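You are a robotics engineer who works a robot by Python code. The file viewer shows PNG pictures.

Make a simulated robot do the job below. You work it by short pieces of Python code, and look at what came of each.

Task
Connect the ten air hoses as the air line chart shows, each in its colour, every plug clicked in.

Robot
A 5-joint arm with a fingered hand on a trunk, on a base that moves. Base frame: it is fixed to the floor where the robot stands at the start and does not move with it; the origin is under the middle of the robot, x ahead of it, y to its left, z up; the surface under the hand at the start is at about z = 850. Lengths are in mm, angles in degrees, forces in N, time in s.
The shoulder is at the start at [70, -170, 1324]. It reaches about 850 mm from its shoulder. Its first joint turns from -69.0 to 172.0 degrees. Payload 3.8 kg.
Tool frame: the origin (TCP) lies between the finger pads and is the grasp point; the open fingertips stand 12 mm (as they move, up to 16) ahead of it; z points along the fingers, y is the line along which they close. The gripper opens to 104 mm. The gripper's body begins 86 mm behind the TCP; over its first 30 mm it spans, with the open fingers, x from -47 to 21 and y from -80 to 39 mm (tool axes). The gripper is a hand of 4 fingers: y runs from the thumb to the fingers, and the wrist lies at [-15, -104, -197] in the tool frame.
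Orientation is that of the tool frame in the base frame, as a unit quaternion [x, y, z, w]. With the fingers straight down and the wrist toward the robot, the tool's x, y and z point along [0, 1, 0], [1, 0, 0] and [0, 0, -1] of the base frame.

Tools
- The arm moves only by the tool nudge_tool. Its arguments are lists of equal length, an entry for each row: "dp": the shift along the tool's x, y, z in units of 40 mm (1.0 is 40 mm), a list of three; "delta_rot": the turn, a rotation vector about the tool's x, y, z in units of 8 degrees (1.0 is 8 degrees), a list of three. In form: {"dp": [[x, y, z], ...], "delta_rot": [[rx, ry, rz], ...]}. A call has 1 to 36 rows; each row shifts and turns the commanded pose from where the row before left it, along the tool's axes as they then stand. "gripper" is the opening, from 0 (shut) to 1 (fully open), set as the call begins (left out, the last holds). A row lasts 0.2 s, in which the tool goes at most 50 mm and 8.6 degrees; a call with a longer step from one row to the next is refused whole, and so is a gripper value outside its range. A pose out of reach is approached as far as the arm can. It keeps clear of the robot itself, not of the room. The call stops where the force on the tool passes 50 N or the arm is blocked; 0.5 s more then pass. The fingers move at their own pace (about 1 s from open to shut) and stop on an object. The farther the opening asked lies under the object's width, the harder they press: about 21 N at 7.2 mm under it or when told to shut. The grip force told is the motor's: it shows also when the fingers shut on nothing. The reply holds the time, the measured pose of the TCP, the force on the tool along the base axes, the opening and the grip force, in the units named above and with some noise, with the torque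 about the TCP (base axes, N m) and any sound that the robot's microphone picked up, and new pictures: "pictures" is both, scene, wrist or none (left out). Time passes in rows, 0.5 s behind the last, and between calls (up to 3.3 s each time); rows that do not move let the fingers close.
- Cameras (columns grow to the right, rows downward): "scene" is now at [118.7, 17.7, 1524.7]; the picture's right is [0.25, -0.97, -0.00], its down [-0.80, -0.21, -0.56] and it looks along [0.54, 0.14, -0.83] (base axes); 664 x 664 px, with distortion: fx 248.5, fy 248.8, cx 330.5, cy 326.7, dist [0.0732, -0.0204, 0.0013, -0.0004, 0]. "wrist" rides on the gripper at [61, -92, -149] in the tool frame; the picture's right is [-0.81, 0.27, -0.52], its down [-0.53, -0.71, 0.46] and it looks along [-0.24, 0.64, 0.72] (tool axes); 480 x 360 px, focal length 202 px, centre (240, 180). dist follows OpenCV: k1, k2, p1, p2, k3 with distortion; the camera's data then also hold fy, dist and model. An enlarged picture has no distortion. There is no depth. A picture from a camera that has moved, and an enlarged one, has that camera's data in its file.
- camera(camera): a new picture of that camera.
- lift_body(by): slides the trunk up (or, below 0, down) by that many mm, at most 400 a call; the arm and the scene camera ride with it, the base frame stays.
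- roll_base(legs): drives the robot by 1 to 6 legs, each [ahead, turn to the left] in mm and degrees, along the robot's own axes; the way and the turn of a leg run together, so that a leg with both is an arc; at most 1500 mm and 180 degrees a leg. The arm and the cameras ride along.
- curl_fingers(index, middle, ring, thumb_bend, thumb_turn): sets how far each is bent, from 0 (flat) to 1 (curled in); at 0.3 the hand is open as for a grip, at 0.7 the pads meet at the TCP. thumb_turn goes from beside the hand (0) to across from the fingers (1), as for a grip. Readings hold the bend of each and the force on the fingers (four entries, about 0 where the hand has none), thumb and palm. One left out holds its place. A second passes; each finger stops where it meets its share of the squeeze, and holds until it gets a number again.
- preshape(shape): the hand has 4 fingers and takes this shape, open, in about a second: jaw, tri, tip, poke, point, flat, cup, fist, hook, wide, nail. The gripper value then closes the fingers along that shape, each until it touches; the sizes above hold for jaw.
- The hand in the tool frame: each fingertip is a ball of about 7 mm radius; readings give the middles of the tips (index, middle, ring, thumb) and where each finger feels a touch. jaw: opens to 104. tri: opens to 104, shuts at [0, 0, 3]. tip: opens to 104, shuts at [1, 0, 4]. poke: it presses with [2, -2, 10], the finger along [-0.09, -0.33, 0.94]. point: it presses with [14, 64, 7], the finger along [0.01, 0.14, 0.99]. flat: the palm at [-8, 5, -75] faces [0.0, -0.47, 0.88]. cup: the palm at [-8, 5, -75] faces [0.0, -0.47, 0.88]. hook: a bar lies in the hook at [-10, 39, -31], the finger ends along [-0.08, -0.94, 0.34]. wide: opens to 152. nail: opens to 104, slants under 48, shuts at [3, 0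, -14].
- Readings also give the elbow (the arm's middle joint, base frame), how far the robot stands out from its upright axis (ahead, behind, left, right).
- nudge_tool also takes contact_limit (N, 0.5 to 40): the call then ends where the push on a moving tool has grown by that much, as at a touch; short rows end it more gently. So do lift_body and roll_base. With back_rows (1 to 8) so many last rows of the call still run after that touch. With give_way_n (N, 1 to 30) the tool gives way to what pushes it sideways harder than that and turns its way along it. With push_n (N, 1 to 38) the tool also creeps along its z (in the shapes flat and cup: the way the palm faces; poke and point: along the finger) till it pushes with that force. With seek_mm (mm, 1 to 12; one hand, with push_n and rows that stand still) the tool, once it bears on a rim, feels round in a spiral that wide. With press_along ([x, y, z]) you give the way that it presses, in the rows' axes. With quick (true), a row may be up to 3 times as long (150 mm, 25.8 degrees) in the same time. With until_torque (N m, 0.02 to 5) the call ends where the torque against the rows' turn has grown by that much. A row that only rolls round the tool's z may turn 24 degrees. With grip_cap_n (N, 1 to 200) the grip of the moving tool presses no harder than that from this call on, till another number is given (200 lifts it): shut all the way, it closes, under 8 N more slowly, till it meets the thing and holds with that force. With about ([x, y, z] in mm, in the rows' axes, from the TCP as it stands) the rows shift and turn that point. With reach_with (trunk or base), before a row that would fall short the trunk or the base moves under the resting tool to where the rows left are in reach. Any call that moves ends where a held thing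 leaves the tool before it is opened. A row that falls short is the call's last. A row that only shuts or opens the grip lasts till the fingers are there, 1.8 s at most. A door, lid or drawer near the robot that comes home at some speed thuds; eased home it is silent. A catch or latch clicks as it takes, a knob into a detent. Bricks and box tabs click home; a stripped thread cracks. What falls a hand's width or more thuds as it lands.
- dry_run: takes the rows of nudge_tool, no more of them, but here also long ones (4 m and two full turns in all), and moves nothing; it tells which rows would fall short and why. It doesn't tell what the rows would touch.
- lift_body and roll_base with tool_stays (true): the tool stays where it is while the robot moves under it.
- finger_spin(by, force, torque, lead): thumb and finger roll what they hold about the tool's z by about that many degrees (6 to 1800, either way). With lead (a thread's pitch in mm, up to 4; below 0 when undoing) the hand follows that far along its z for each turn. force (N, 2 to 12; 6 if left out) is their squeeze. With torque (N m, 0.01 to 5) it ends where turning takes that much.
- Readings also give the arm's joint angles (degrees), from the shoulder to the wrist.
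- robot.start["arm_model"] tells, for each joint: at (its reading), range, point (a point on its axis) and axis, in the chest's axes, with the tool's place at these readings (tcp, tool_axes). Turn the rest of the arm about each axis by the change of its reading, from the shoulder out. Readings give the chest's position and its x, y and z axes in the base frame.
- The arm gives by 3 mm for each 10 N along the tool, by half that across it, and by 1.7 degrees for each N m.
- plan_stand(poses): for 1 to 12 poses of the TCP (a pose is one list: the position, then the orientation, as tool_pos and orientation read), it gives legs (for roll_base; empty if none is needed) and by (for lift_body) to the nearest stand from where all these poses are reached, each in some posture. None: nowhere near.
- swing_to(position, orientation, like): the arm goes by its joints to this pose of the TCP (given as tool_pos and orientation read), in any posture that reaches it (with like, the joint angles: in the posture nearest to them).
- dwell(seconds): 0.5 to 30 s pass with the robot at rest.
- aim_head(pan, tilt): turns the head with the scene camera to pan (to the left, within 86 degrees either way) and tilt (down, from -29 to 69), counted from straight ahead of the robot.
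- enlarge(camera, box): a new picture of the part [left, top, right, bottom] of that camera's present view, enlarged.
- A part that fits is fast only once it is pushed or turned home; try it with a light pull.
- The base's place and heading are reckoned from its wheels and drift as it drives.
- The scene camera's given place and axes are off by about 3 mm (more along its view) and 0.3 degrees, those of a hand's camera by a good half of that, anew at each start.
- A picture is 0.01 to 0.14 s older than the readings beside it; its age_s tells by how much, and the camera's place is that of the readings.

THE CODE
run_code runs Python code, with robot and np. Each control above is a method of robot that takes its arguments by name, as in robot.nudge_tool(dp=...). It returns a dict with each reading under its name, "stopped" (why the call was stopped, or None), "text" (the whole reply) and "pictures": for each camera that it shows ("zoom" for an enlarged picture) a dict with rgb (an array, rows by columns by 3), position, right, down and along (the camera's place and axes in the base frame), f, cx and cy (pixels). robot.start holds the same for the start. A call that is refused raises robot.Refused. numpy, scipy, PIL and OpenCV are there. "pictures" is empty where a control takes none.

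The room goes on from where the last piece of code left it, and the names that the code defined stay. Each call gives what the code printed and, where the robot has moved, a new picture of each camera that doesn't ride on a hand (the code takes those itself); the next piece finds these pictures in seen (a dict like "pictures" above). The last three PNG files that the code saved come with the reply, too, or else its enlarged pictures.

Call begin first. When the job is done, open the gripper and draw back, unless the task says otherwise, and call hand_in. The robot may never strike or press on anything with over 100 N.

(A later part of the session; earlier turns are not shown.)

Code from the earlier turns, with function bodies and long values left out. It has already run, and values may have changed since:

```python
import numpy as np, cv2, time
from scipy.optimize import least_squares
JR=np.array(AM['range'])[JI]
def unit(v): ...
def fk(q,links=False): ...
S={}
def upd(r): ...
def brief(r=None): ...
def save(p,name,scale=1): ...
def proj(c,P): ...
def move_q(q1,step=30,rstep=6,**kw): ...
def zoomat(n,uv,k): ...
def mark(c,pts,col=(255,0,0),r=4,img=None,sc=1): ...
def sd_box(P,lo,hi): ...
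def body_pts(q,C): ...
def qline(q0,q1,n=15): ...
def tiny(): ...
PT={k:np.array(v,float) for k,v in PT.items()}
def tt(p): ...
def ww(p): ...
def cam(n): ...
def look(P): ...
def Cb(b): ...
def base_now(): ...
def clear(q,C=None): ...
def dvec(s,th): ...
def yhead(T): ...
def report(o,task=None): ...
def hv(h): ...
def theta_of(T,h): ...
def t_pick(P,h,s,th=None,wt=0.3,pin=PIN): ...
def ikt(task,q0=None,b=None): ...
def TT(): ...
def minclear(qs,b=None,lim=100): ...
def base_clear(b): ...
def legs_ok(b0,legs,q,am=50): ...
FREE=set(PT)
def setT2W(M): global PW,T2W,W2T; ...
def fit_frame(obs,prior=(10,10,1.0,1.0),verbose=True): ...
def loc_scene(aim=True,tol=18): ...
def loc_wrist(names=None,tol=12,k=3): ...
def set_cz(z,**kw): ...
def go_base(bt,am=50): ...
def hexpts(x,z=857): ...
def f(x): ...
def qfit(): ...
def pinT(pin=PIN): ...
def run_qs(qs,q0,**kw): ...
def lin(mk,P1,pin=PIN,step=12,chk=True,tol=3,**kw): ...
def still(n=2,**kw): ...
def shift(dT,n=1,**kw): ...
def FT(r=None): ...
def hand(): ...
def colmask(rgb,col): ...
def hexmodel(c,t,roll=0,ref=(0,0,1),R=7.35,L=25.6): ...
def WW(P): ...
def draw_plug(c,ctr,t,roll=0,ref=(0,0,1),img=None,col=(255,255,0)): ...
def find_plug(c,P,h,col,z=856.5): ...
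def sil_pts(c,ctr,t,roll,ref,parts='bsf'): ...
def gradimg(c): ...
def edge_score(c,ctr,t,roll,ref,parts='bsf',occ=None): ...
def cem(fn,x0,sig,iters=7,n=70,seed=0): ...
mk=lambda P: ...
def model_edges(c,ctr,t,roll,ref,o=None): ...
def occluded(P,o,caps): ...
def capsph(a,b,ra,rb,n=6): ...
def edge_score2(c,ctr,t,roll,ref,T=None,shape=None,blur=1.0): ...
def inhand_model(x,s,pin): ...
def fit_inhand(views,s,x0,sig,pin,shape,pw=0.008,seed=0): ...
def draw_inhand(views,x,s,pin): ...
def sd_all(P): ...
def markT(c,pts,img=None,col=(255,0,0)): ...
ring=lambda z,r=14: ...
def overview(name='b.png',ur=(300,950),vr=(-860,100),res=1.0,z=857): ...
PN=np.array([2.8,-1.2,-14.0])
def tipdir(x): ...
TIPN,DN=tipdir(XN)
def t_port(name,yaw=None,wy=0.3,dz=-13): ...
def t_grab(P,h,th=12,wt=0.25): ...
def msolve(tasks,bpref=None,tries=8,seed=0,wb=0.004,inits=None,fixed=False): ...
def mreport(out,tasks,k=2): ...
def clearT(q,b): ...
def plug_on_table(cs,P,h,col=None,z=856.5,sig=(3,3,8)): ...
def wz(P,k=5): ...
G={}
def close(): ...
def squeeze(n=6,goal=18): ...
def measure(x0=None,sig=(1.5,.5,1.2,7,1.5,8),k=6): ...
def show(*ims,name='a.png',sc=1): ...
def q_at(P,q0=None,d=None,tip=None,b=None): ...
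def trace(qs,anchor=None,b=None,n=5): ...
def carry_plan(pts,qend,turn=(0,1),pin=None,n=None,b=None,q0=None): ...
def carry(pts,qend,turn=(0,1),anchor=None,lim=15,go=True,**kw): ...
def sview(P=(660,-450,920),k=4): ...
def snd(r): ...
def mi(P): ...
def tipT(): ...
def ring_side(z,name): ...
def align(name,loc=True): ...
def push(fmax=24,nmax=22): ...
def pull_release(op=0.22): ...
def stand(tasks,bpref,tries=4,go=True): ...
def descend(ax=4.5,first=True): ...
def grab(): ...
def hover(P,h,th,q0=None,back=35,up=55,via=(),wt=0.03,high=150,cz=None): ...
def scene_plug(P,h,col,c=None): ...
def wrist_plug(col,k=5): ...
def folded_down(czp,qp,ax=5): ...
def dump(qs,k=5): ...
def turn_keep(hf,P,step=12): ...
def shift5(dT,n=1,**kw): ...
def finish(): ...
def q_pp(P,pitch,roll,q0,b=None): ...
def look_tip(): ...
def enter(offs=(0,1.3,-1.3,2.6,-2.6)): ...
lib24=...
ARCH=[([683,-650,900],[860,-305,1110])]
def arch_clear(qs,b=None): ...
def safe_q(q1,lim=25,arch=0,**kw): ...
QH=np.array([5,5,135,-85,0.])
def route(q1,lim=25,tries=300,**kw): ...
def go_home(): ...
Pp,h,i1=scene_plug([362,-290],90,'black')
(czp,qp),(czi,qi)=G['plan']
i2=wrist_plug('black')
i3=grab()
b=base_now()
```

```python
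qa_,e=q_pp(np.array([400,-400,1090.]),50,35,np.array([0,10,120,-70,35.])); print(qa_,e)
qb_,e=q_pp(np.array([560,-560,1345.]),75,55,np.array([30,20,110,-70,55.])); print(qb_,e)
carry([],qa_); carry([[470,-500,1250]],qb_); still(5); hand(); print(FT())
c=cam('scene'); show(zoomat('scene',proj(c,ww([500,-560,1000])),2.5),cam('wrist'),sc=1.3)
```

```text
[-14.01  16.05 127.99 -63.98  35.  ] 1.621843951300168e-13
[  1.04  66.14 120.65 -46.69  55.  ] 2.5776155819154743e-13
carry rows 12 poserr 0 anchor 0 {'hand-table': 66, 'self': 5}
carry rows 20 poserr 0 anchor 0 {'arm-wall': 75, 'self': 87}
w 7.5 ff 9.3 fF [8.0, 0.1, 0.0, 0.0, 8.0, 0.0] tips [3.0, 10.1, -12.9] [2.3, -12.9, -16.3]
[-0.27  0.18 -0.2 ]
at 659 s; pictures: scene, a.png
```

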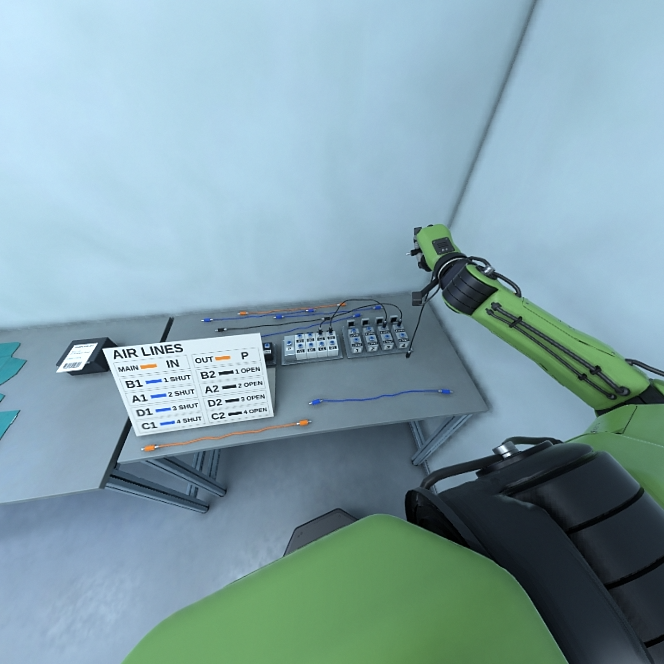

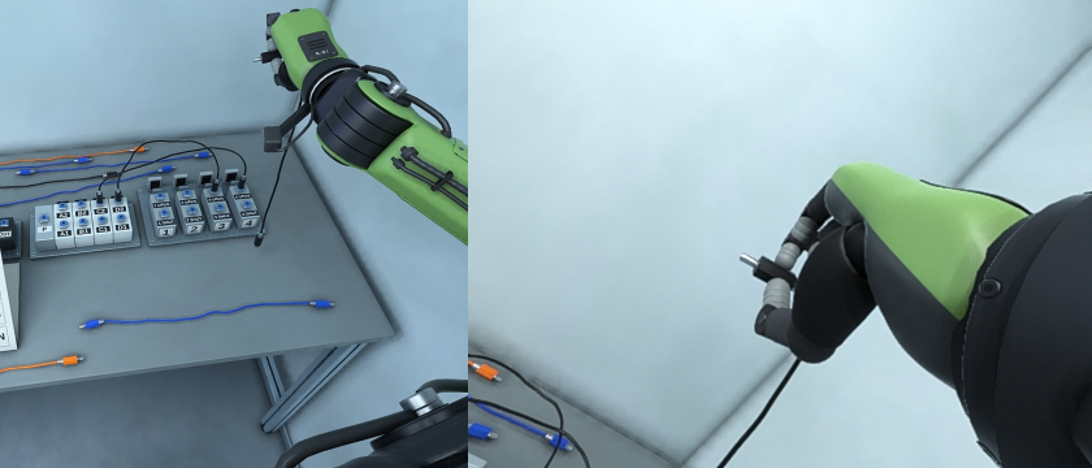

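```python
qa_,e=q_pp(np.array([515,-420,1170.]),60,10,np.array([10,10,120,-70,10.])); print(qa_,e)
carry([[525,-550,1335],[520,-530,1285]],qa_)
q2,e=q_at([570,-270,1000],q0=np.array([20,-2,80,-10,-85.])); print(q2,e)
carry([[525,-320,1070]],q2); hand()
i0=sview((560,-480,880),3.5)
lin(mi,[620,-262,1040],pin=G['tip'],step=15); set_cz(1400); lin(mi,PT['B2']+[-30,10,55],pin=G['tip'])
i1=align('B2'); show(i0,i1,sview((600,-480,900),3.5))
```

```text
[  5.47  18.64 119.72 -65.2   10.  ] 5.684341886080802e-14
carry rows 18 poserr 0 anchor 0 {'arm-wall': 54}
[  8.87  -7.51  73.21  -1.6  -91.66] 9.037832493942796e-07
carry rows 26 poserr 0 anchor 0 {'hand-chart': 73, 'self': -6}
w 7.1 ff 9.4 fF [9.2, 0.0, 0.0, 0.1, 9.6, 0.1] tips [3.2, 9.6, -13.7] [3.6, -12.8, -15.7]
inhand [ 3.11 -0.43  2.56 -4.87  1.78 19.1 ] score 0.42 tip [ 32.01  -0.72 -13.92]
frame: n 4 shift [-1.41 -0.5   0.67  0.  ] rms 0.11
Traceback (most recent call last):
  File "code94", line 8, in <module>
    i1=align('B2'); show(i0,i1,sview((600,-480,900),3.5))
RuntimeError: ik err 3.5 at 6/11 [ 43.28  -3.14  10.82  35.63 -96.06]
at 679 s; pictures: scene, 732_zoom.png, 733_zoom.png, 734_zoom.png
```

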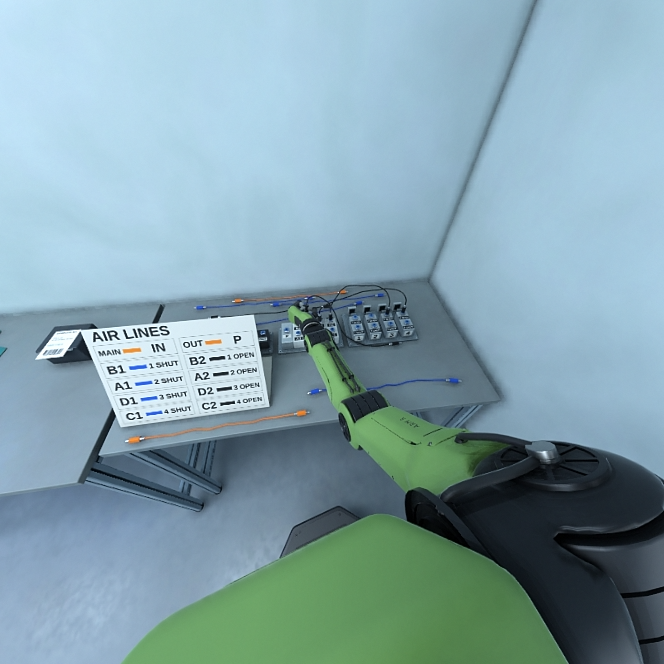

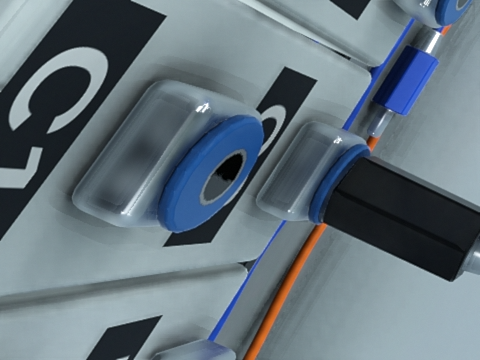

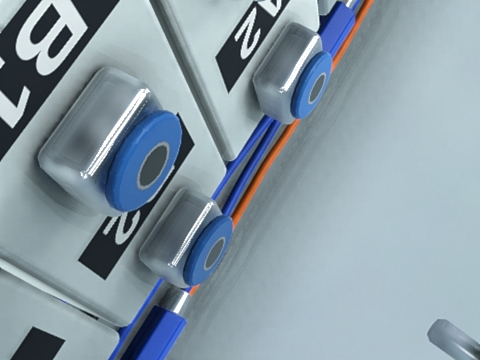

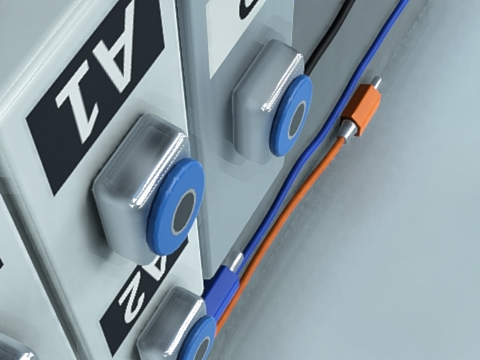

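```python
hand(); print(S['r'].get('touch'))
i1=measure([3.2,-.5,3.5,2,1,0],sig=(1.2,.5,2.0,10,1.5,15))
show(i0,i1,sview((600,-480,900),4))
```

```text
w 7.1 ff 10.0 fF [9.3, 0.0, 0.0, 0.0, 9.4, 0.1] tips [3.2, 9.6, -13.7] [3.6, -12.8, -15.7]
[[2.4, 4.3, -13.2], None, None, [2.3, -7.9, -13.7]]
inhand [ 2.52 -0.58  4.11 -8.79  2.26  7.98] score 0.43 tip [ 31.6   -0.66 -14.29]
at 679 s; pictures: a.png
```

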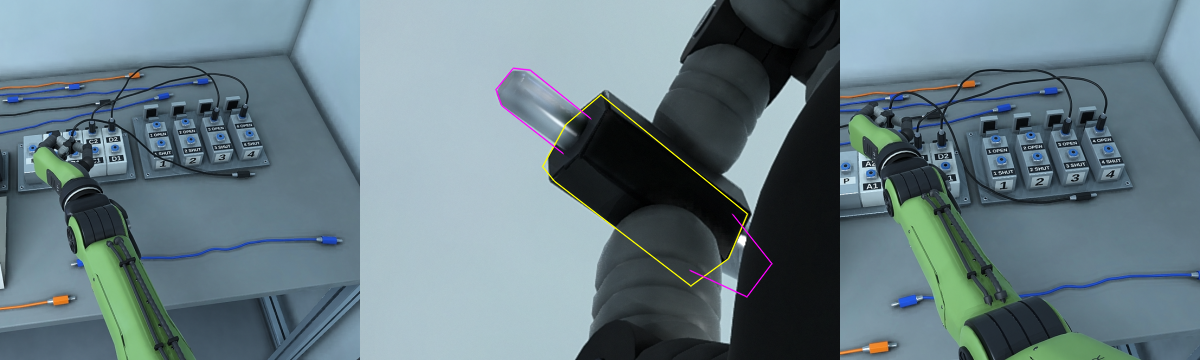

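```python
lib25 = r'''
def q_dir(P,D,q0,d=None,b=None,w=20):
    d=DN if d is None else d; D=unit(D); C=Cb(base_now() if b is None else b)
    lo=JR[:,0]+[8,4,18,4,4]; hi=JR[:,1]-5
    r=least_squares(lambda x:(lambda T:np.r_[T[:3,:3]@PN+T[:3,3]-P,w*(T[:3,:3]@d-D)])(C@fk(x)),np.clip(q0,lo+.1,hi-.1),bounds=(lo,hi))
    T=C@fk(r.x); return r.x,np.linalg.norm(r.fun[:3]).round(1),(T[:3,:3]@d).round(2)
'''
open('lib25.py','w').write(lib25); exec(lib25)
G['x']=np.array([3.5,-.5,4.5,11,1,0]); G['tip'],G['d']=tipdir(G['x'])
set_cz(1478); lin(mi,[580,-280,1060],pin=G['tip'],step=15)
for P in ([520,-520,1350],[480,-600,1350],[480,-640,1340],[480,-600,1300]):
    print(q_dir(np.array(P,float),[0,0.3,1],np.array([10,40,120,-60,90.])))
```

```text
(array([ -8.59,  72.26, 130.47, -56.19, 154.23]), np.float64(0.6), array([0.37, 0.28, 0.88]))
(array([-13.26,  80.67, 137.05, -88.13, 167.  ]), np.float64(0.5), array([0.53, 0.12, 0.84]))
(array([-13.53,  80.06, 133.08, -92.54, 167.  ]), np.float64(0.5), array([0.56, 0.06, 0.83]))
(array([-18.3 ,  78.5 , 133.78, -81.33, 167.  ]), np.float64(0.6), array([0.59, 0.11, 0.8 ]))
at 683 s; pictures: scene
```

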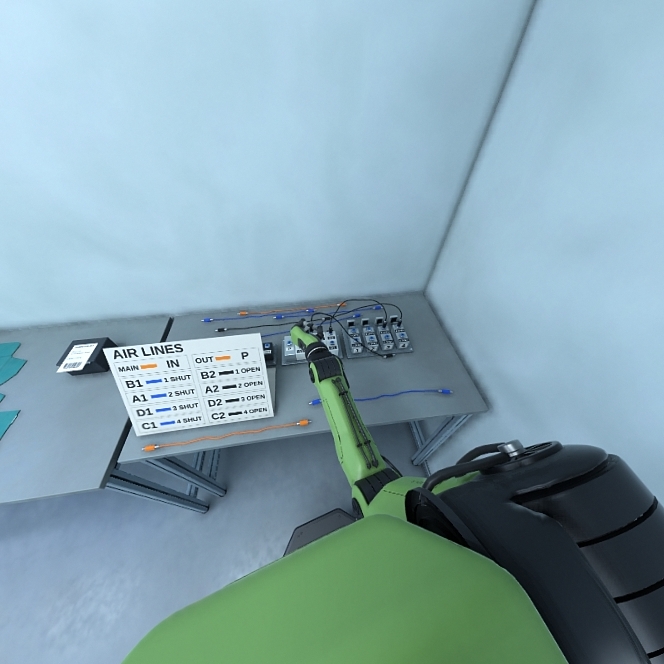

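```python
def pos_for(x,z,y=-170,b=None):
    b=base_now() if b is None else b
    return np.r_[(Cb(b)@np.array([x,y,0,1.]))[:2],z]
qm_,e=q_pp(np.array([540,-320,1150.]),75,15,np.array([10,0,110,-50,15.])); print(qm_,e)
ql,e,dv=q_dir(pos_for(600,1375,-150),[0,0.1,1],np.array([20,0,115,-45,90.])); print(ql,e,dv)
carry([],qm_); carry([],ql); hand(); print(pinT(PN))
r=upd(robot.roll_base(legs=[[0,-30]])); upd(robot.dwell(seconds=2)); print(base_now(),pinT(PN))
c=look(ww([500,-600,950])); show(zoomat('scene',proj(c,ww([500,-600,950])),2.5),cam('wrist'),sc=1.2)
```

```text
[  4.27   4.44 108.89 -38.16  15.  ] 2.5776155819154743e-13
[ 12.39   1.99 121.76 -36.58  92.99] 0.0 [-0.   0.1  1. ]
carry rows 27 poserr 0 anchor 0 {'hand-chart': 86, 'self': -3}
carry rows 20 poserr 0 anchor 0 {'self': 28}
w 7.2 ff 9.9 fF [7.9, 0.1, 0.0, 0.0, 7.9, 0.0] tips [5.0, 9.3, -13.6] [3.2, -12.9, -15.1]
[ 544.47 -295.48 1374.99]
[ -74.7  -279.09  -17.03 1479.42] [ 454.17 -600.17 1374.02]
at 699 s; pictures: scene, a.png
```

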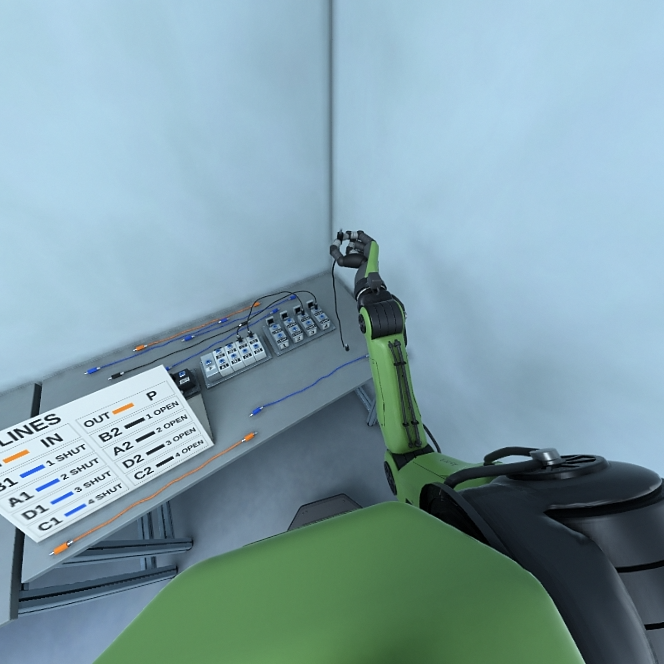

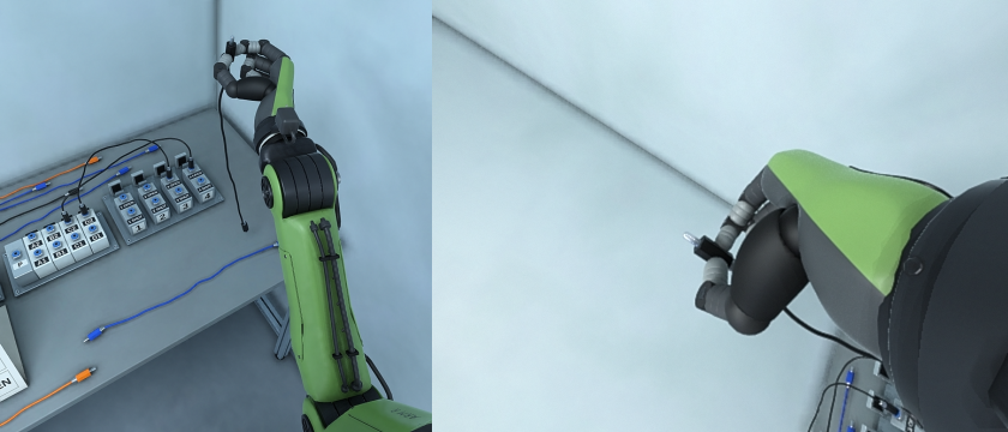

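```python
lib26 = r'''
def head_for(P,yoff=-155):
    b=base_now(); d=np.array(P[:2])-b[:2]; return np.degrees(np.arctan2(d[1],d[0])-np.arcsin(yoff/np.linalg.norm(d)))
def turn_to(h):
    d=h-base_now()[2]
    if abs(d)<0.7: return
    if legs_ok(base_now(),[[0,d]],S['q'],am=20)<0: raise RuntimeError('turn not clear')
    r=upd(robot.roll_base(legs=[[0,float(d)]]))
    if r['stopped']: brief(); raise RuntimeError('base stopped')
def lay(u,vt,steps=((525,0),(465,15),(400,85),(320,170),(240,255),(160,335),(95,400),(50,445)),pend=38,rend=15):
    for H,X in steps:
        P=np.array([u,vt+X,850.+H]); f=np.clip((470-H)/380,0,1)
        turn_to(head_for(P))
        q,e=q_pp(P,96+(pend-96)*f,92+(rend-92)*f,S['q'])
        if e>5: raise RuntimeError('lay ik %s %s'%(q,e))
        carry([],q)
'''
open('lib26.py','w').write(lib26); exec(lib26)
import io,contextlib
with contextlib.redirect_stdout(io.StringIO()): lay(485,-690)
print(base_now(),pinT(PN),S['q']); hand()
c=look(ww([520,-450,880])); sh=overview(ur=(330,750),vr=(-860,-100)); show(measure([3.2,-.5,2,-8,1,0],sig=(1.2,.5,2.0,12,1.5,15)))
```

```text
[ -76.58 -279.16   19.57 1478.52] [ 484.91 -244.21  899.98] [  9.2   0.9  72.6 -43.8  15.2]
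w 6.6 ff 8.9 fF [9.1, 0.1, 0.0, 0.0, 9.3, 0.0] tips [4.0, 9.1, -12.8] [2.9, -13.7, -15.9]
inhand [ 3.37  0.    1.88 -1.2   0.99 21.07] score 0.45 tip [ 32.19  -0.69 -12.74]
at 727 s; pictures: scene, b.png, a.png
```

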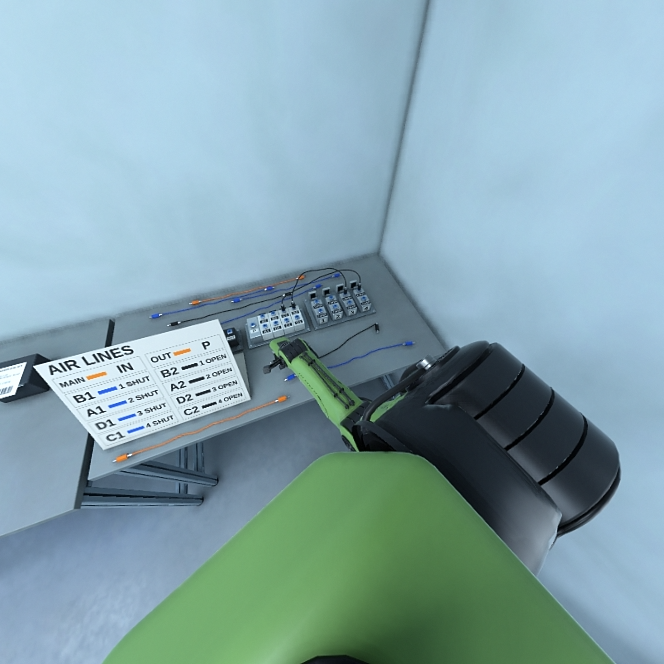

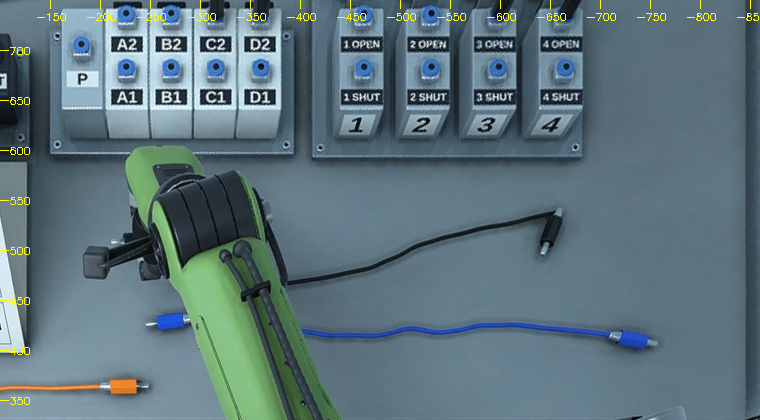

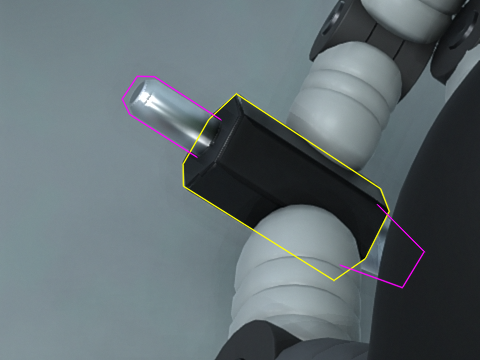

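```python
turn_to(base_now()[2]+2)
G.update(h=90,th=16); mk=lambda p:t_pick(p,90,1,16,wt=0.03,pin=PN); G['mk']=mk
lin(mk,[490,-192,885],pin=PN,step=8,tol=5); i0=sview((510,-640,860),10)
lin(mk,[490,-198,868],pin=PN,step=5,tol=5)
lin(mk,[490,-200,854],pin=PN,step=1.2,contact_limit=3,chk=False); print(pinT(PN),FT(),theta_of(TT(),90)); hand()
dn=TT()[:3,:3].T@[0,0,-1.]; r=still(5,push_n=4,press_along=dn.tolist()); print(pinT(PN),FT(),r.get('touch'))
i1=measure([3.2,-.5,2,12,1,0],sig=(1.2,.5,2.0,12,1.5,15))
show(i0,i1,sview((510,-640,860),10))
```

```text
[ 490.68 -199.34  857.31] [-0.39 -0.16  1.4 ] 17.67021204969781
w 6.6 ff 15.1 fF [12.9, 0.1, 0.1, 0.0, 13.0, 0.0] tips [4.1, 8.8, -14.4] [3.7, -13.1, -14.9]
[ 490.56 -198.76  855.91] [ 0.07 -0.19  3.51] [[3.2, 6.0, -14.0], None, None, [4.5, -7.4, -15.0]]
inhand [ 6.47  0.34 -0.98 23.96  0.02  0.31] score 0.38 tip [32.87 -0.85 -1.71]
at 735 s; pictures: scene, a.png
```

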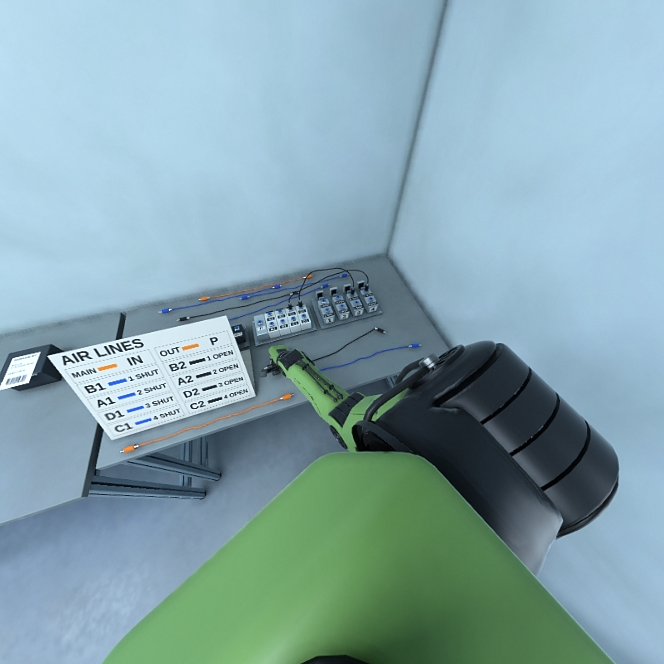

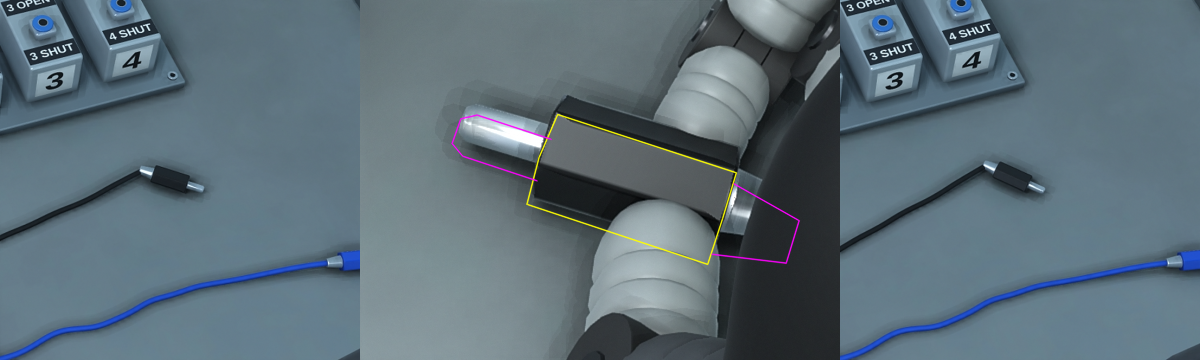

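```python
lin(mk,pinT(PN)+[0,0,1.5],pin=PN,chk=False); still(5,gripper=0.25)
lin(mk,pinT(PN)+[0,0,30],pin=PN,step=8,chk=False)
turn_to(base_now()[2]+3)
hover([490,-194],90,22,high=55); i1=wrist_plug('black')
q,e=ikt(t_pick(G['P']+[0,0,2],G['h'],1,22,wt=0.03,pin=PN)); print(q,e,theta_of(Cb(base_now())@fk(q),G['h']))
show(i1)
```

```text
high q [  5.95   4.97  77.83 -44.75  30.89] err 0.2
hover q [  6.29   4.91  77.43 -44.68  30.85] err 0.2
wrist plug [ 490.71 -193.75  856.5 ] 105.2 0.54 moved [0.71 0.25 0.  ]
[ 14.47   1.15  56.84 -33.91  11.75] 0.4800360490218651 5.995370040225346
at 742 s; pictures: scene, a.png
```

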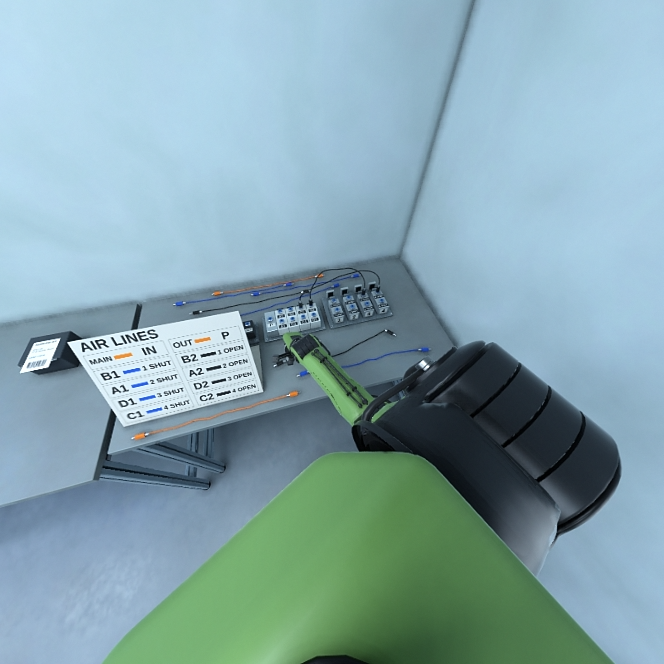

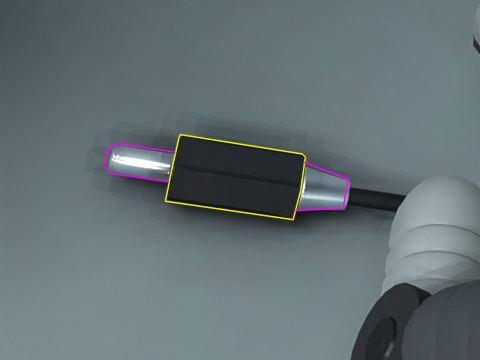

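```python
QHI=np.array([150,45,130,108,70])
Pp,h=G['P'].copy(),G['h']
tasks=[t_grab(Pp,h,22),t_port('B2',68,0.1)]
o=msolve(tasks,bpref=[0,-330,25,1400],tries=4); mreport(o,tasks,2)
o=msolve(tasks[:1],bpref=[0,-330,35,1400],tries=3); mreport(o,tasks[:1],1)
tiny()
```

```text
cost 12.6 b [ -15. -394.   33. 1299.] q [  6.  -4. 103. -68.  23.] yh 15 err 0.8 {'hand-table': 0, 'self': 8} {}
cost 12.6 b [ -15. -394.   33. 1243.] q [ 13.  11.  94. -26. -73.] yh 81 err 1.3 {'arm-table': 40, 'hand-blocks': 0} {}

cost 51.7 b [ 104. -265.   40. 1432.] q [-26.   8. 104. -38.  36.] yh 15 err 1.6 {'hand-table': 0, 'self': 21} {}
cost 51.7 b [ 104. -265.   40. 1480.] q [-12.  22.  64.  29. -61.] yh 93 err 2.6 {'hand-blocks': -8} {}

cost 0.1 b [  48. -398.   37. 1373.] q [ -6.  -5.  99. -52.  27.] yh 15 err 0.0 {'hand-table': 0, 'self': 10} {}
at 742 s; pictures: t.png
```

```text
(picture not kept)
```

```python
tasks=[t_grab(Pp,h,16,0.1),t_port('B2',70,0.15)]
lin(G['mk'],pinT(PN)+[-20,-30,90],pin=PN,step=15,tol=12); go_home()
o=msolve(tasks,bpref=[-30,-350,24,1400],tries=3); mreport(o,tasks,1)
T=Cb(np.r_[o[0][1],o[0][2][0][0]])@fk(o[0][2][0][1]); print(theta_of(T,h))
```

```text
cost 2.0 b [ -26. -294.   23. 1336.] q [  4.  -4.  99. -65.  10.] yh 15 err 0.6 {'hand-table': 0, 'hand-chart': 44, 'self': 9} {}
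cost 2.0 b [ -26. -294.   23. 1236.] q [ 15.   8.  93. -27. -75.] yh 72 err 0.3 {'arm-table': 40, 'hand-blocks': 6} {}

10.387503807714882
at 746 s; pictures: scene
```

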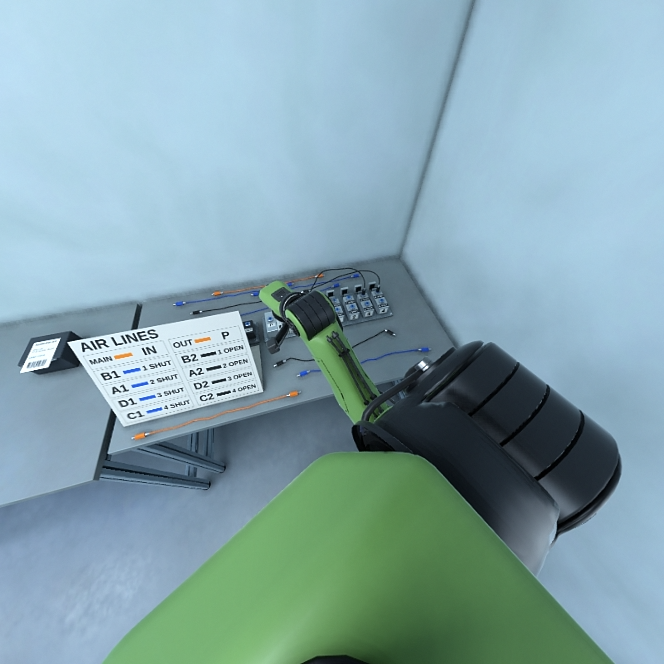

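```python
def scan_pick(P,h,uv,heads,czs=(1470,1400,1330),q0=(5,0,95,-55,20)):
    for hd in heads:
        for cz in czs:
            b=np.array([uv[0],uv[1],hd,cz],float); q,e=ikt(t_pick(np.array([P[0],P[1],858.5]),h,1,15,wt=0.001,pin=PN),np.array(q0,float),b)
            T=Cb(b)@fk(q); print('th %.0f'%np.degrees(np.arctan2(T[:3,2]@hv(h),-T[2,2])),end=' '); report((e,b,q))
def scan_port(name,uv,heads,czs=(1470,1400,1330),q0=(5,5,85,-5,-75)):
    for hd in heads:
        for cz in czs:
            b=np.array([uv[0],uv[1],hd,cz],float); q,e=ikt(t_port(name),np.array(q0,float),b); report((e,b,q))
scan_pick(Pp,h,(-10,-300),(28,33,38),czs=(1400,)); scan_port('B2',(-10,-300),(10,15,20),czs=(1400,))
```

```text
th 10 cost 0.0 b [ -10. -300.   28. 1400.] q [ -1.  -0.  92. -53.  16.] yh 15 err 0.0 {'hand-table': 0, 'hand-chart': 44} {}
th 9 cost 0.0 b [ -10. -300.   33. 1400.] q [ -3.   5.  94. -53.  23.] yh 15 err 0.0 {'hand-table': 0, 'hand-chart': 44} {}
th 9 cost 0.0 b [ -10. -300.   38. 1400.] q [ -6.  10.  97. -54.  30.] yh 15 err 0.0 {'hand-table': 0, 'hand-chart': 43} {}
cost 0.0 b [ -10. -300.   10. 1400.] q [ 24.  -9.  45.  12. -92.] yh 67 err 0.0 {'hand-blocks': 9, 'self': -21} {}
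cost 0.0 b [ -10. -300.   15. 1400.] q [ 20.  -4.  52.   9. -87.] yh 69 err 0.0 {'hand-blocks': 7, 'self': -4} {}
cost 0.0 b [ -10. -300.   20. 1400.] q [ 17.   1.  58.   7. -82.] yh 72 err 0.0 {'hand-blocks': 6, 'self': 22} {}
at 746 s; pictures: none, as the robot has not moved
```

```python
go_base([-15,-305,21]); loc_scene(); set_cz(1400)
hover(Pp,h,11,q0=np.array([-1,0,92,-53,16.])); i1=wrist_plug('black'); descend(ax=5); i2=grab(); show(i1,i2)
```

```text
legs [[0.0, -16.0], [179.0, 0.0], [0.0, 16.0], [-127.0, 0.0], [0.0, -5.0]]
base [ -15.71 -307.2    20.71 1479.12]
frame: n 10 shift [ 0.52 -0.77 -0.05 -0.15] rms 0.05
high q [  7.38  -4.94 112.81 -82.41   7.91] err 0.0
hover q [  3.38  -4.34  98.02 -63.72   7.44] err 0.1
wrist plug [ 490.81 -193.83  856.5 ] 105.3 0.6 moved [ 0.1  -0.08  0.  ]
above [-1.14  0.57  9.25] theta 11.5 y [0.96 0.26 0.  ] want [0.96 0.26 0.  ]
down [0.14 0.58 1.35] [-0.22  0.01  2.67] [0.0, 0.0, 0.1, 0.0, 3.4, 0.1] [None, None, None, [-1.7, -22.2, -7.7]]
w 8.4 ff 6.0 fF [9.4, 0.0, 0.0, 0.1, 6.3, 0.0] tips [3.5, 9.8, -14.0] [3.0, -12.1, -15.9]
w 8.5 ff 3.0 fF [3.4, 0.0, 0.0, 0.1, 3.3, 0.0] tips [3.0, 10.6, -12.9] [2.5, -14.7, -15.4]
w 7.8 ff 10.0 fF [9.1, 0.0, 0.0, 0.0, 9.1, 0.0] tips [3.6, 9.9, -13.9] [1.5, -12.6, -14.9]
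inhand [  2.83  -0.72   3.3   20.27   0.72 -17.05] score 0.32 tip [28.7  -1.55 -0.92]
at 769 s; pictures: scene, a.png
```

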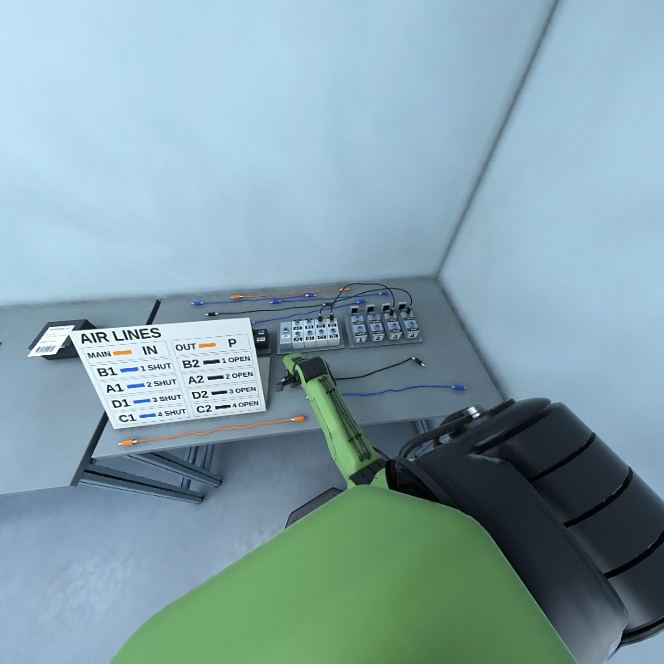

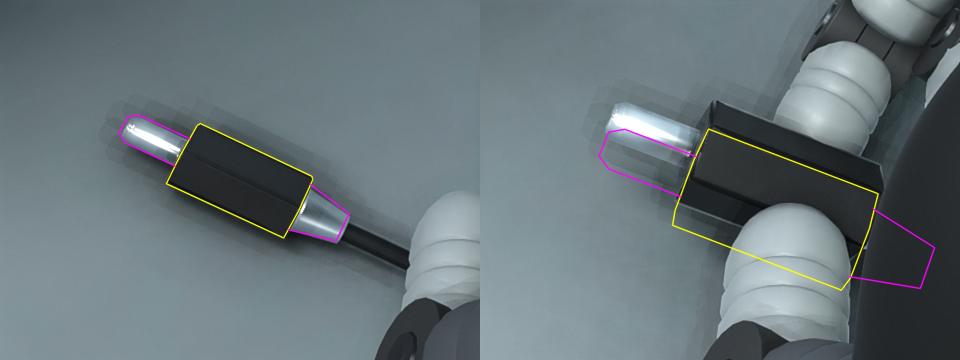

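```python
lib27 = r'''
def measure_any(k=6,ax=4.0):
    z=wz(pinT(PN+dvec(1,10)*10+[0,0,3]),k); v=(z,TT()); out=[]
    for n,ro,th in ((4.8,0,11),(1,30,11),(-2,30,11),(1,10,0),(-1,-15,11)):
        x,s=fit_inhand([v],1,[ax,-0.4,n,th,0.7,ro],(2,.4,1.5,9,1.2,12),PN,'nail',pw=0.005); out.append((s,x))
    s,x=max(out,key=lambda o:o[0]); G['x']=x; G['tip'],G['d']=tipdir(x); G['v']=v
    print('inhand',x,'score %.2f'%s,[round(float(o[0]),2) for o in out],'touch',[t for t in (S['r'].get('touch') or []) if t])
    return draw_inhand([v],x,1,PN)[0]
def xprior():
    x=G['x']
    if x[2]>3.2 and 5<x[3]<18: return np.r_[x[0],-0.6,0.5*x[2]+2.4,0.5*x[3]+5.5,1.0,0],(1.0,.3,0.7,3,1.0,6)
    return np.r_[x[0],-0.4,x[2],x[3],0.7,x[5]],(1.0,.3,1.0,4,1.0,8)
def look_tip():
    name=G['port']; z=wz(tipT()+[0,0,7],6); v=(z,TT())
    x,s=fit_inhand([v],1,*xprior(),PN,'nail'); G['x']=x; G['tip'],G['d']=tipdir(x)
    rs=ring_side(z,name); w=unit((PT[name]-tt(z['position']))*[1,1,0]); sd=np.cross(w,[0,0,1])
    e=PT[name]+(rs[0] if rs else 0)-tipT()
    G['img']=mark(z,proj(z,ww(PT[name]+(rs[0] if rs else 0))),img=draw_inhand([v],x,1,PN)[0])
    return e@sd,e@w,-e[2],sd,w,rs is not None,s
def align(name,loc=True):
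    G['port']=name
    lin(mi,PT[name]+[0,0,45],pin=G['tip'],step=12); still(2); im=measure_any(ax=G['x'][0])
    if G['x'][3]<5: show(im); raise RuntimeError('plug has pivoted')
    if loc:
        near=[k for k in FREE if np.linalg.norm(PT[k]-PT[name])<100]
        loc_wrist(near,k=4,tol=8)
    qf=q_at(PT[name]-[0,0,14])[0]; print('final clear',minclear([qf],lim=40),'yh %.0f'%yhead(Cb(base_now())@fk(qf)))
    lin(mi,PT[name]+[0,0,7],pin=G['tip'],step=8); still(2)
    es,ed,dz,sd,w,okr,s=look_tip(); print('side %.1f depth %.1f z %.1f ring %s sc %.2f'%(es,ed,dz,okr,s),G['x'],TT()[:3,:3]@G['d'])
    return G['img']
'''
open('lib27.py','w').write(lib27); exec(lib27)
show(measure_any())
```

```text
inhand [  2.89  -0.08  -2.51  19.6    0.81 -16.91] score 0.50 [0.34, 0.48, 0.5, 0.34, 0.5] touch [[2.4, 6.2, -14.0], [3.2, -6.8, -16.2]]
at 769 s; pictures: a.png
```

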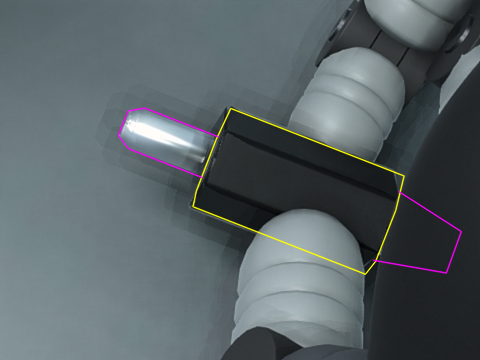

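```python
lib28 = r'''
def put_down():
    lin(G['mk'],np.r_[pinT(PN)[:2],853],pin=PN,step=1.5,contact_limit=2.0,chk=False,tol=6); still(5,gripper=0.25)
    lin(G['mk'],pinT(PN)+[0,0,20],pin=PN,step=8,chk=False,tol=6)
def close(lift=2.0):
    F=FT()[2]; shift([0,0,lift+0.3*max(0,F)]); still(1); print('close at',pinT(PN)-G['Pg'],FT())
    r=still(10,gripper=0.0,grip_cap_n=8); hand()
    r=lin(G['mk'],pinT(PN)+[0,0,12],pin=PN,step=4,chk=False,tol=4)
    if r['stopped']: brief(); raise RuntimeError('lift stopped')
def grab(lift=2.0):
    close(lift)
    for i in range(2): r=still(5,gripper=0.0,grip_cap_n=200)
    hand()
    if not 4<r['width']<11 or r['finger forces'][0]<2: raise RuntimeError('bad grip')
    return measure_any(ax=4.5)
'''
open('lib28.py','w').write(lib28); exec(lib28)
put_down(); hover(G['P'],G['h'],11,high=55); i1=wrist_plug('black'); descend(ax=5); i2=grab(); show(i1,i2)
```

```text
high q [  3.41  -4.32  98.   -63.76   7.25] err 0.1
hover q [  3.4   -4.32  98.02 -63.77   7.25] err 0.1
wrist plug [ 491.09 -193.11  856.5 ] 115.4 0.55 moved [0.28 0.72 0.  ]
above [ 0.61 -0.06  8.15] theta 4.3 y [ 0.9   0.43 -0.  ] want [0.9  0.43 0.  ]
down [-0.14 -0.55  0.05] [-0.37 -0.15  2.93] [2.4, 0.0, 0.1, 0.0, 0.3, 0.0] [[4.5, 17.9, -7.0], None, None, [-2.2, -22.4, -7.1]]
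close at [-0.08 -0.53  0.86] [-0.22 -0.01  0.17]
w 8.0 ff 8.0 fF [7.0, 0.1, 0.1, 0.0, 7.0, 0.1] tips [3.8, 9.9, -14.2] [0.6, -13.1, -15.7]
w 6.8 ff 21.4 fF [18.4, 0.1, 0.0, 0.0, 18.5, 0.0] tips [4.2, 8.6, -13.8] [2.4, -11.8, -16.5]
inhand [ 7.17  0.26  1.38  6.57 -0.69 21.57] score 0.50 [0.47, 0.49, 0.48, 0.5, 0.48] touch [[3.2, 4.5, -13.9], [2.8, -6.9, -16.0]]
at 791 s; pictures: scene, a.png
```

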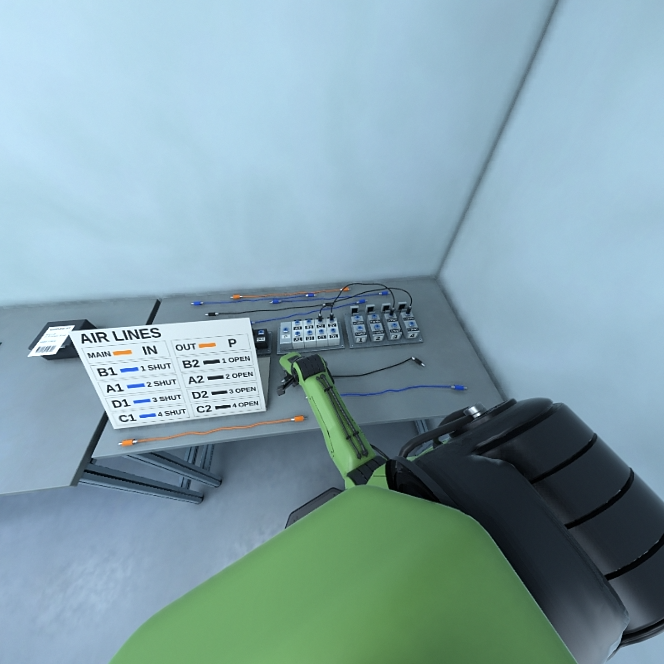

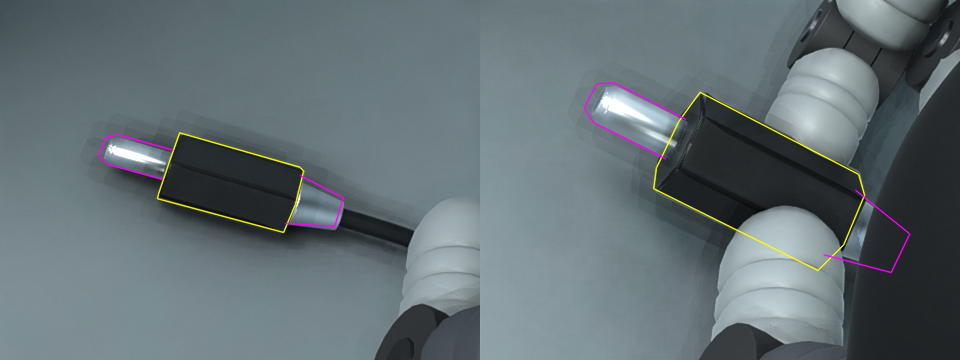

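```python
G['mk']=lambda p:t_pick(p,82,1,20,wt=0.02,pin=PN)
lin(G['mk'],np.array([490,-195,874.]),pin=PN,step=5,tol=6); print(theta_of(TT(),82))
put_down(); hover([490,-190],92,18,high=55); i1=wrist_plug('black'); descend(ax=5); i2=grab(3.3); show(i1,i2)
```

```text
32.07534386847828
high q [ -0.63  -4.51 100.21 -58.59  23.72] err 0.0
hover q [ -0.63  -4.5  100.21 -58.59  23.73] err 0.0
wrist plug [ 486.54 -189.45  856.5 ] 113.5 0.55 moved [-3.46  0.55  0.  ]
above [ 1.25 -1.02  9.3 ] theta 6.3 y [ 0.92  0.4  -0.  ] want [0.92 0.4  0.  ]
down [-1.05  0.48 -0.4 ] [-0.24 -0.27  3.22] [1.2, 0.0, 0.1, 0.0, 3.1, 0.0] [[1.9, 18.7, -7.1], None, None, [-1.5, -23.5, -7.9]]
close at [-1.01 -0.96  2.5 ] [ 0.05 -0.21  0.18]
w 7.8 ff 7.5 fF [6.5, 0.0, 0.0, 0.0, 6.6, 0.0] tips [2.5, 9.9, -12.9] [2.9, -13.9, -14.9]
w 6.7 ff 21.2 fF [19.8, 0.1, 0.0, 0.0, 18.9, 0.0] tips [2.9, 9.6, -12.6] [2.2, -12.9, -16.1]
inhand [  4.76  -0.04  -0.37  16.85   2.09 -15.57] score 0.47 [0.34, 0.46, 0.44, 0.46, 0.47] touch [[2.6, 4.5, -12.6], [2.3, -8.3, -14.0]]
at 818 s; pictures: scene, a.png
```

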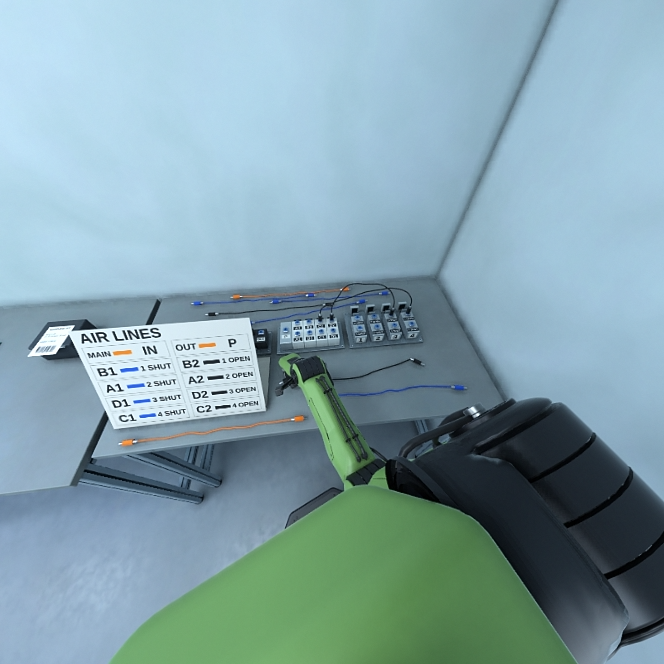

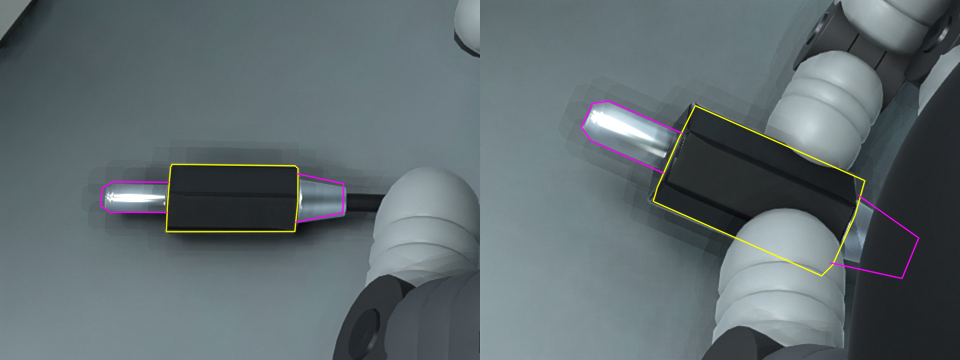

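```python
G['x']=np.array([4.8,0,0,12,0,-15]); G['tip'],G['d']=tipdir(G['x'])
set_cz(1450)
q2,e=q_at([590,-255,985],q0=np.array([15,-2,80,-10,-85.])); print(q2,e)
carry([[510,-215,960]],q2,turn=(0.15,1)); still(2); hand()
i1=measure_any(ax=4.8); v=G['v']
for sk in (-12,-6,0,6,12):
    x,s=fit_inhand([v],1,np.r_[G['x'][:3],G['x'][3]+1.6*(sk-G['x'][4]),sk,G['x'][5]],(1,.4,1.5,6,.2,10),PN,'nail',pw=0.001); print(sk,x,round(s,3))
c=cam('scene'); zs_=zoomat('scene',proj(c,ww(pinT(PN))),14)
show(i1,draw_inhand([(zs_,TT())],G['x'],1,PN)[0],sview((560,-480,880),3.5),sc=1.2)
```

```text
[  0.23  -3.84  88.07  -7.87 -86.6 ] 4.719089707194058e-07
carry rows 25 poserr 0 anchor 0 {'hand-table': 65, 'hand-blocks': 79, 'hand-chart': 48, 'self': -3}
w 6.4 ff 21.2 fF [21.1, 0.0, 0.0, 0.0, 19.4, 0.1] tips [2.9, 9.6, -12.6] [1.9, -13.3, -15.1]
inhand [ 7.61 -0.36  3.4  12.61  0.03 22.17] score 0.55 [0.53, 0.55, 0.53, 0.54, 0.52] touch [[3.1, 5.1, -11.1], [3.4, -7.9, -15.3]]
-12 [  6.25   0.15   3.91  -4.89 -11.93  17.36] 0.457
-6 [ 6.61  0.43  4.61  3.73 -5.6  24.96] 0.52
0 [ 7.49  0.12  4.28 12.35  0.   25.51] 0.561
6 [ 7.99 -0.18  3.92 21.61  5.75 28.64] 0.583
12 [ 8.84 -0.33  3.87 31.54 11.72 28.03] 0.519
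at 825 s; pictures: scene, a.png
```

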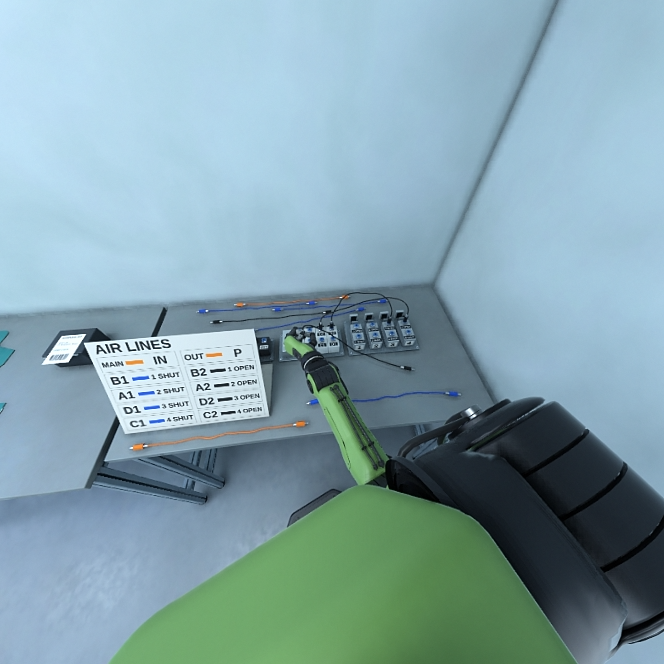

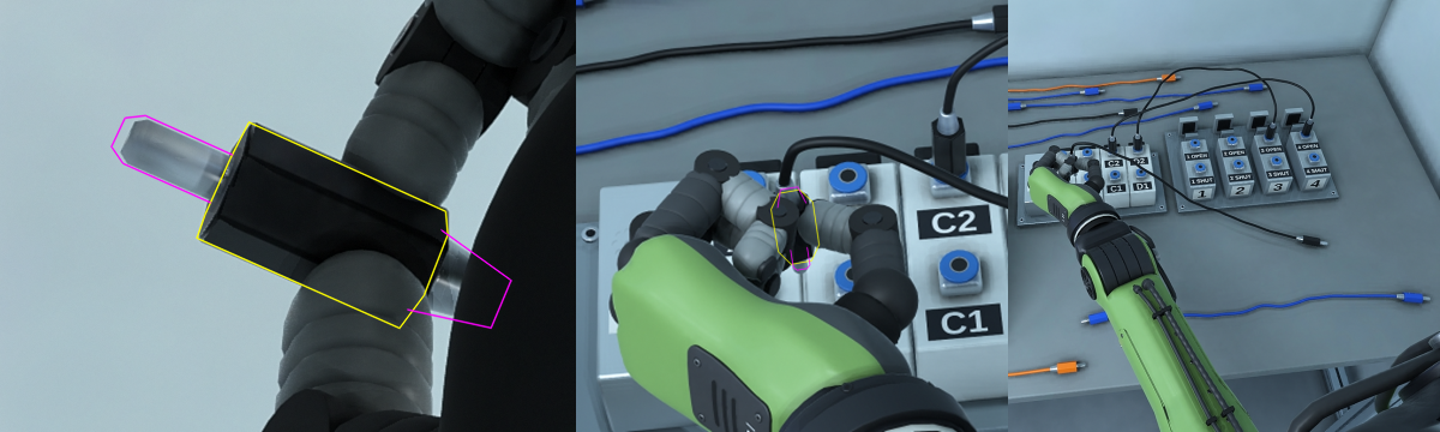

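```python
zs_=zoomat('scene',proj(c,ww(pinT(PN))),32)
im=np.clip(zs_['rgb'].astype(float)*1.5,0,255).astype(np.uint8)
save(np.hstack([im[100:600,180:500],np.vstack([v[0]['rgb'],np.zeros((140,480,3),np.uint8)])]),'a.png',1.5)
```

```text
at 825 s; pictures: a.png
```

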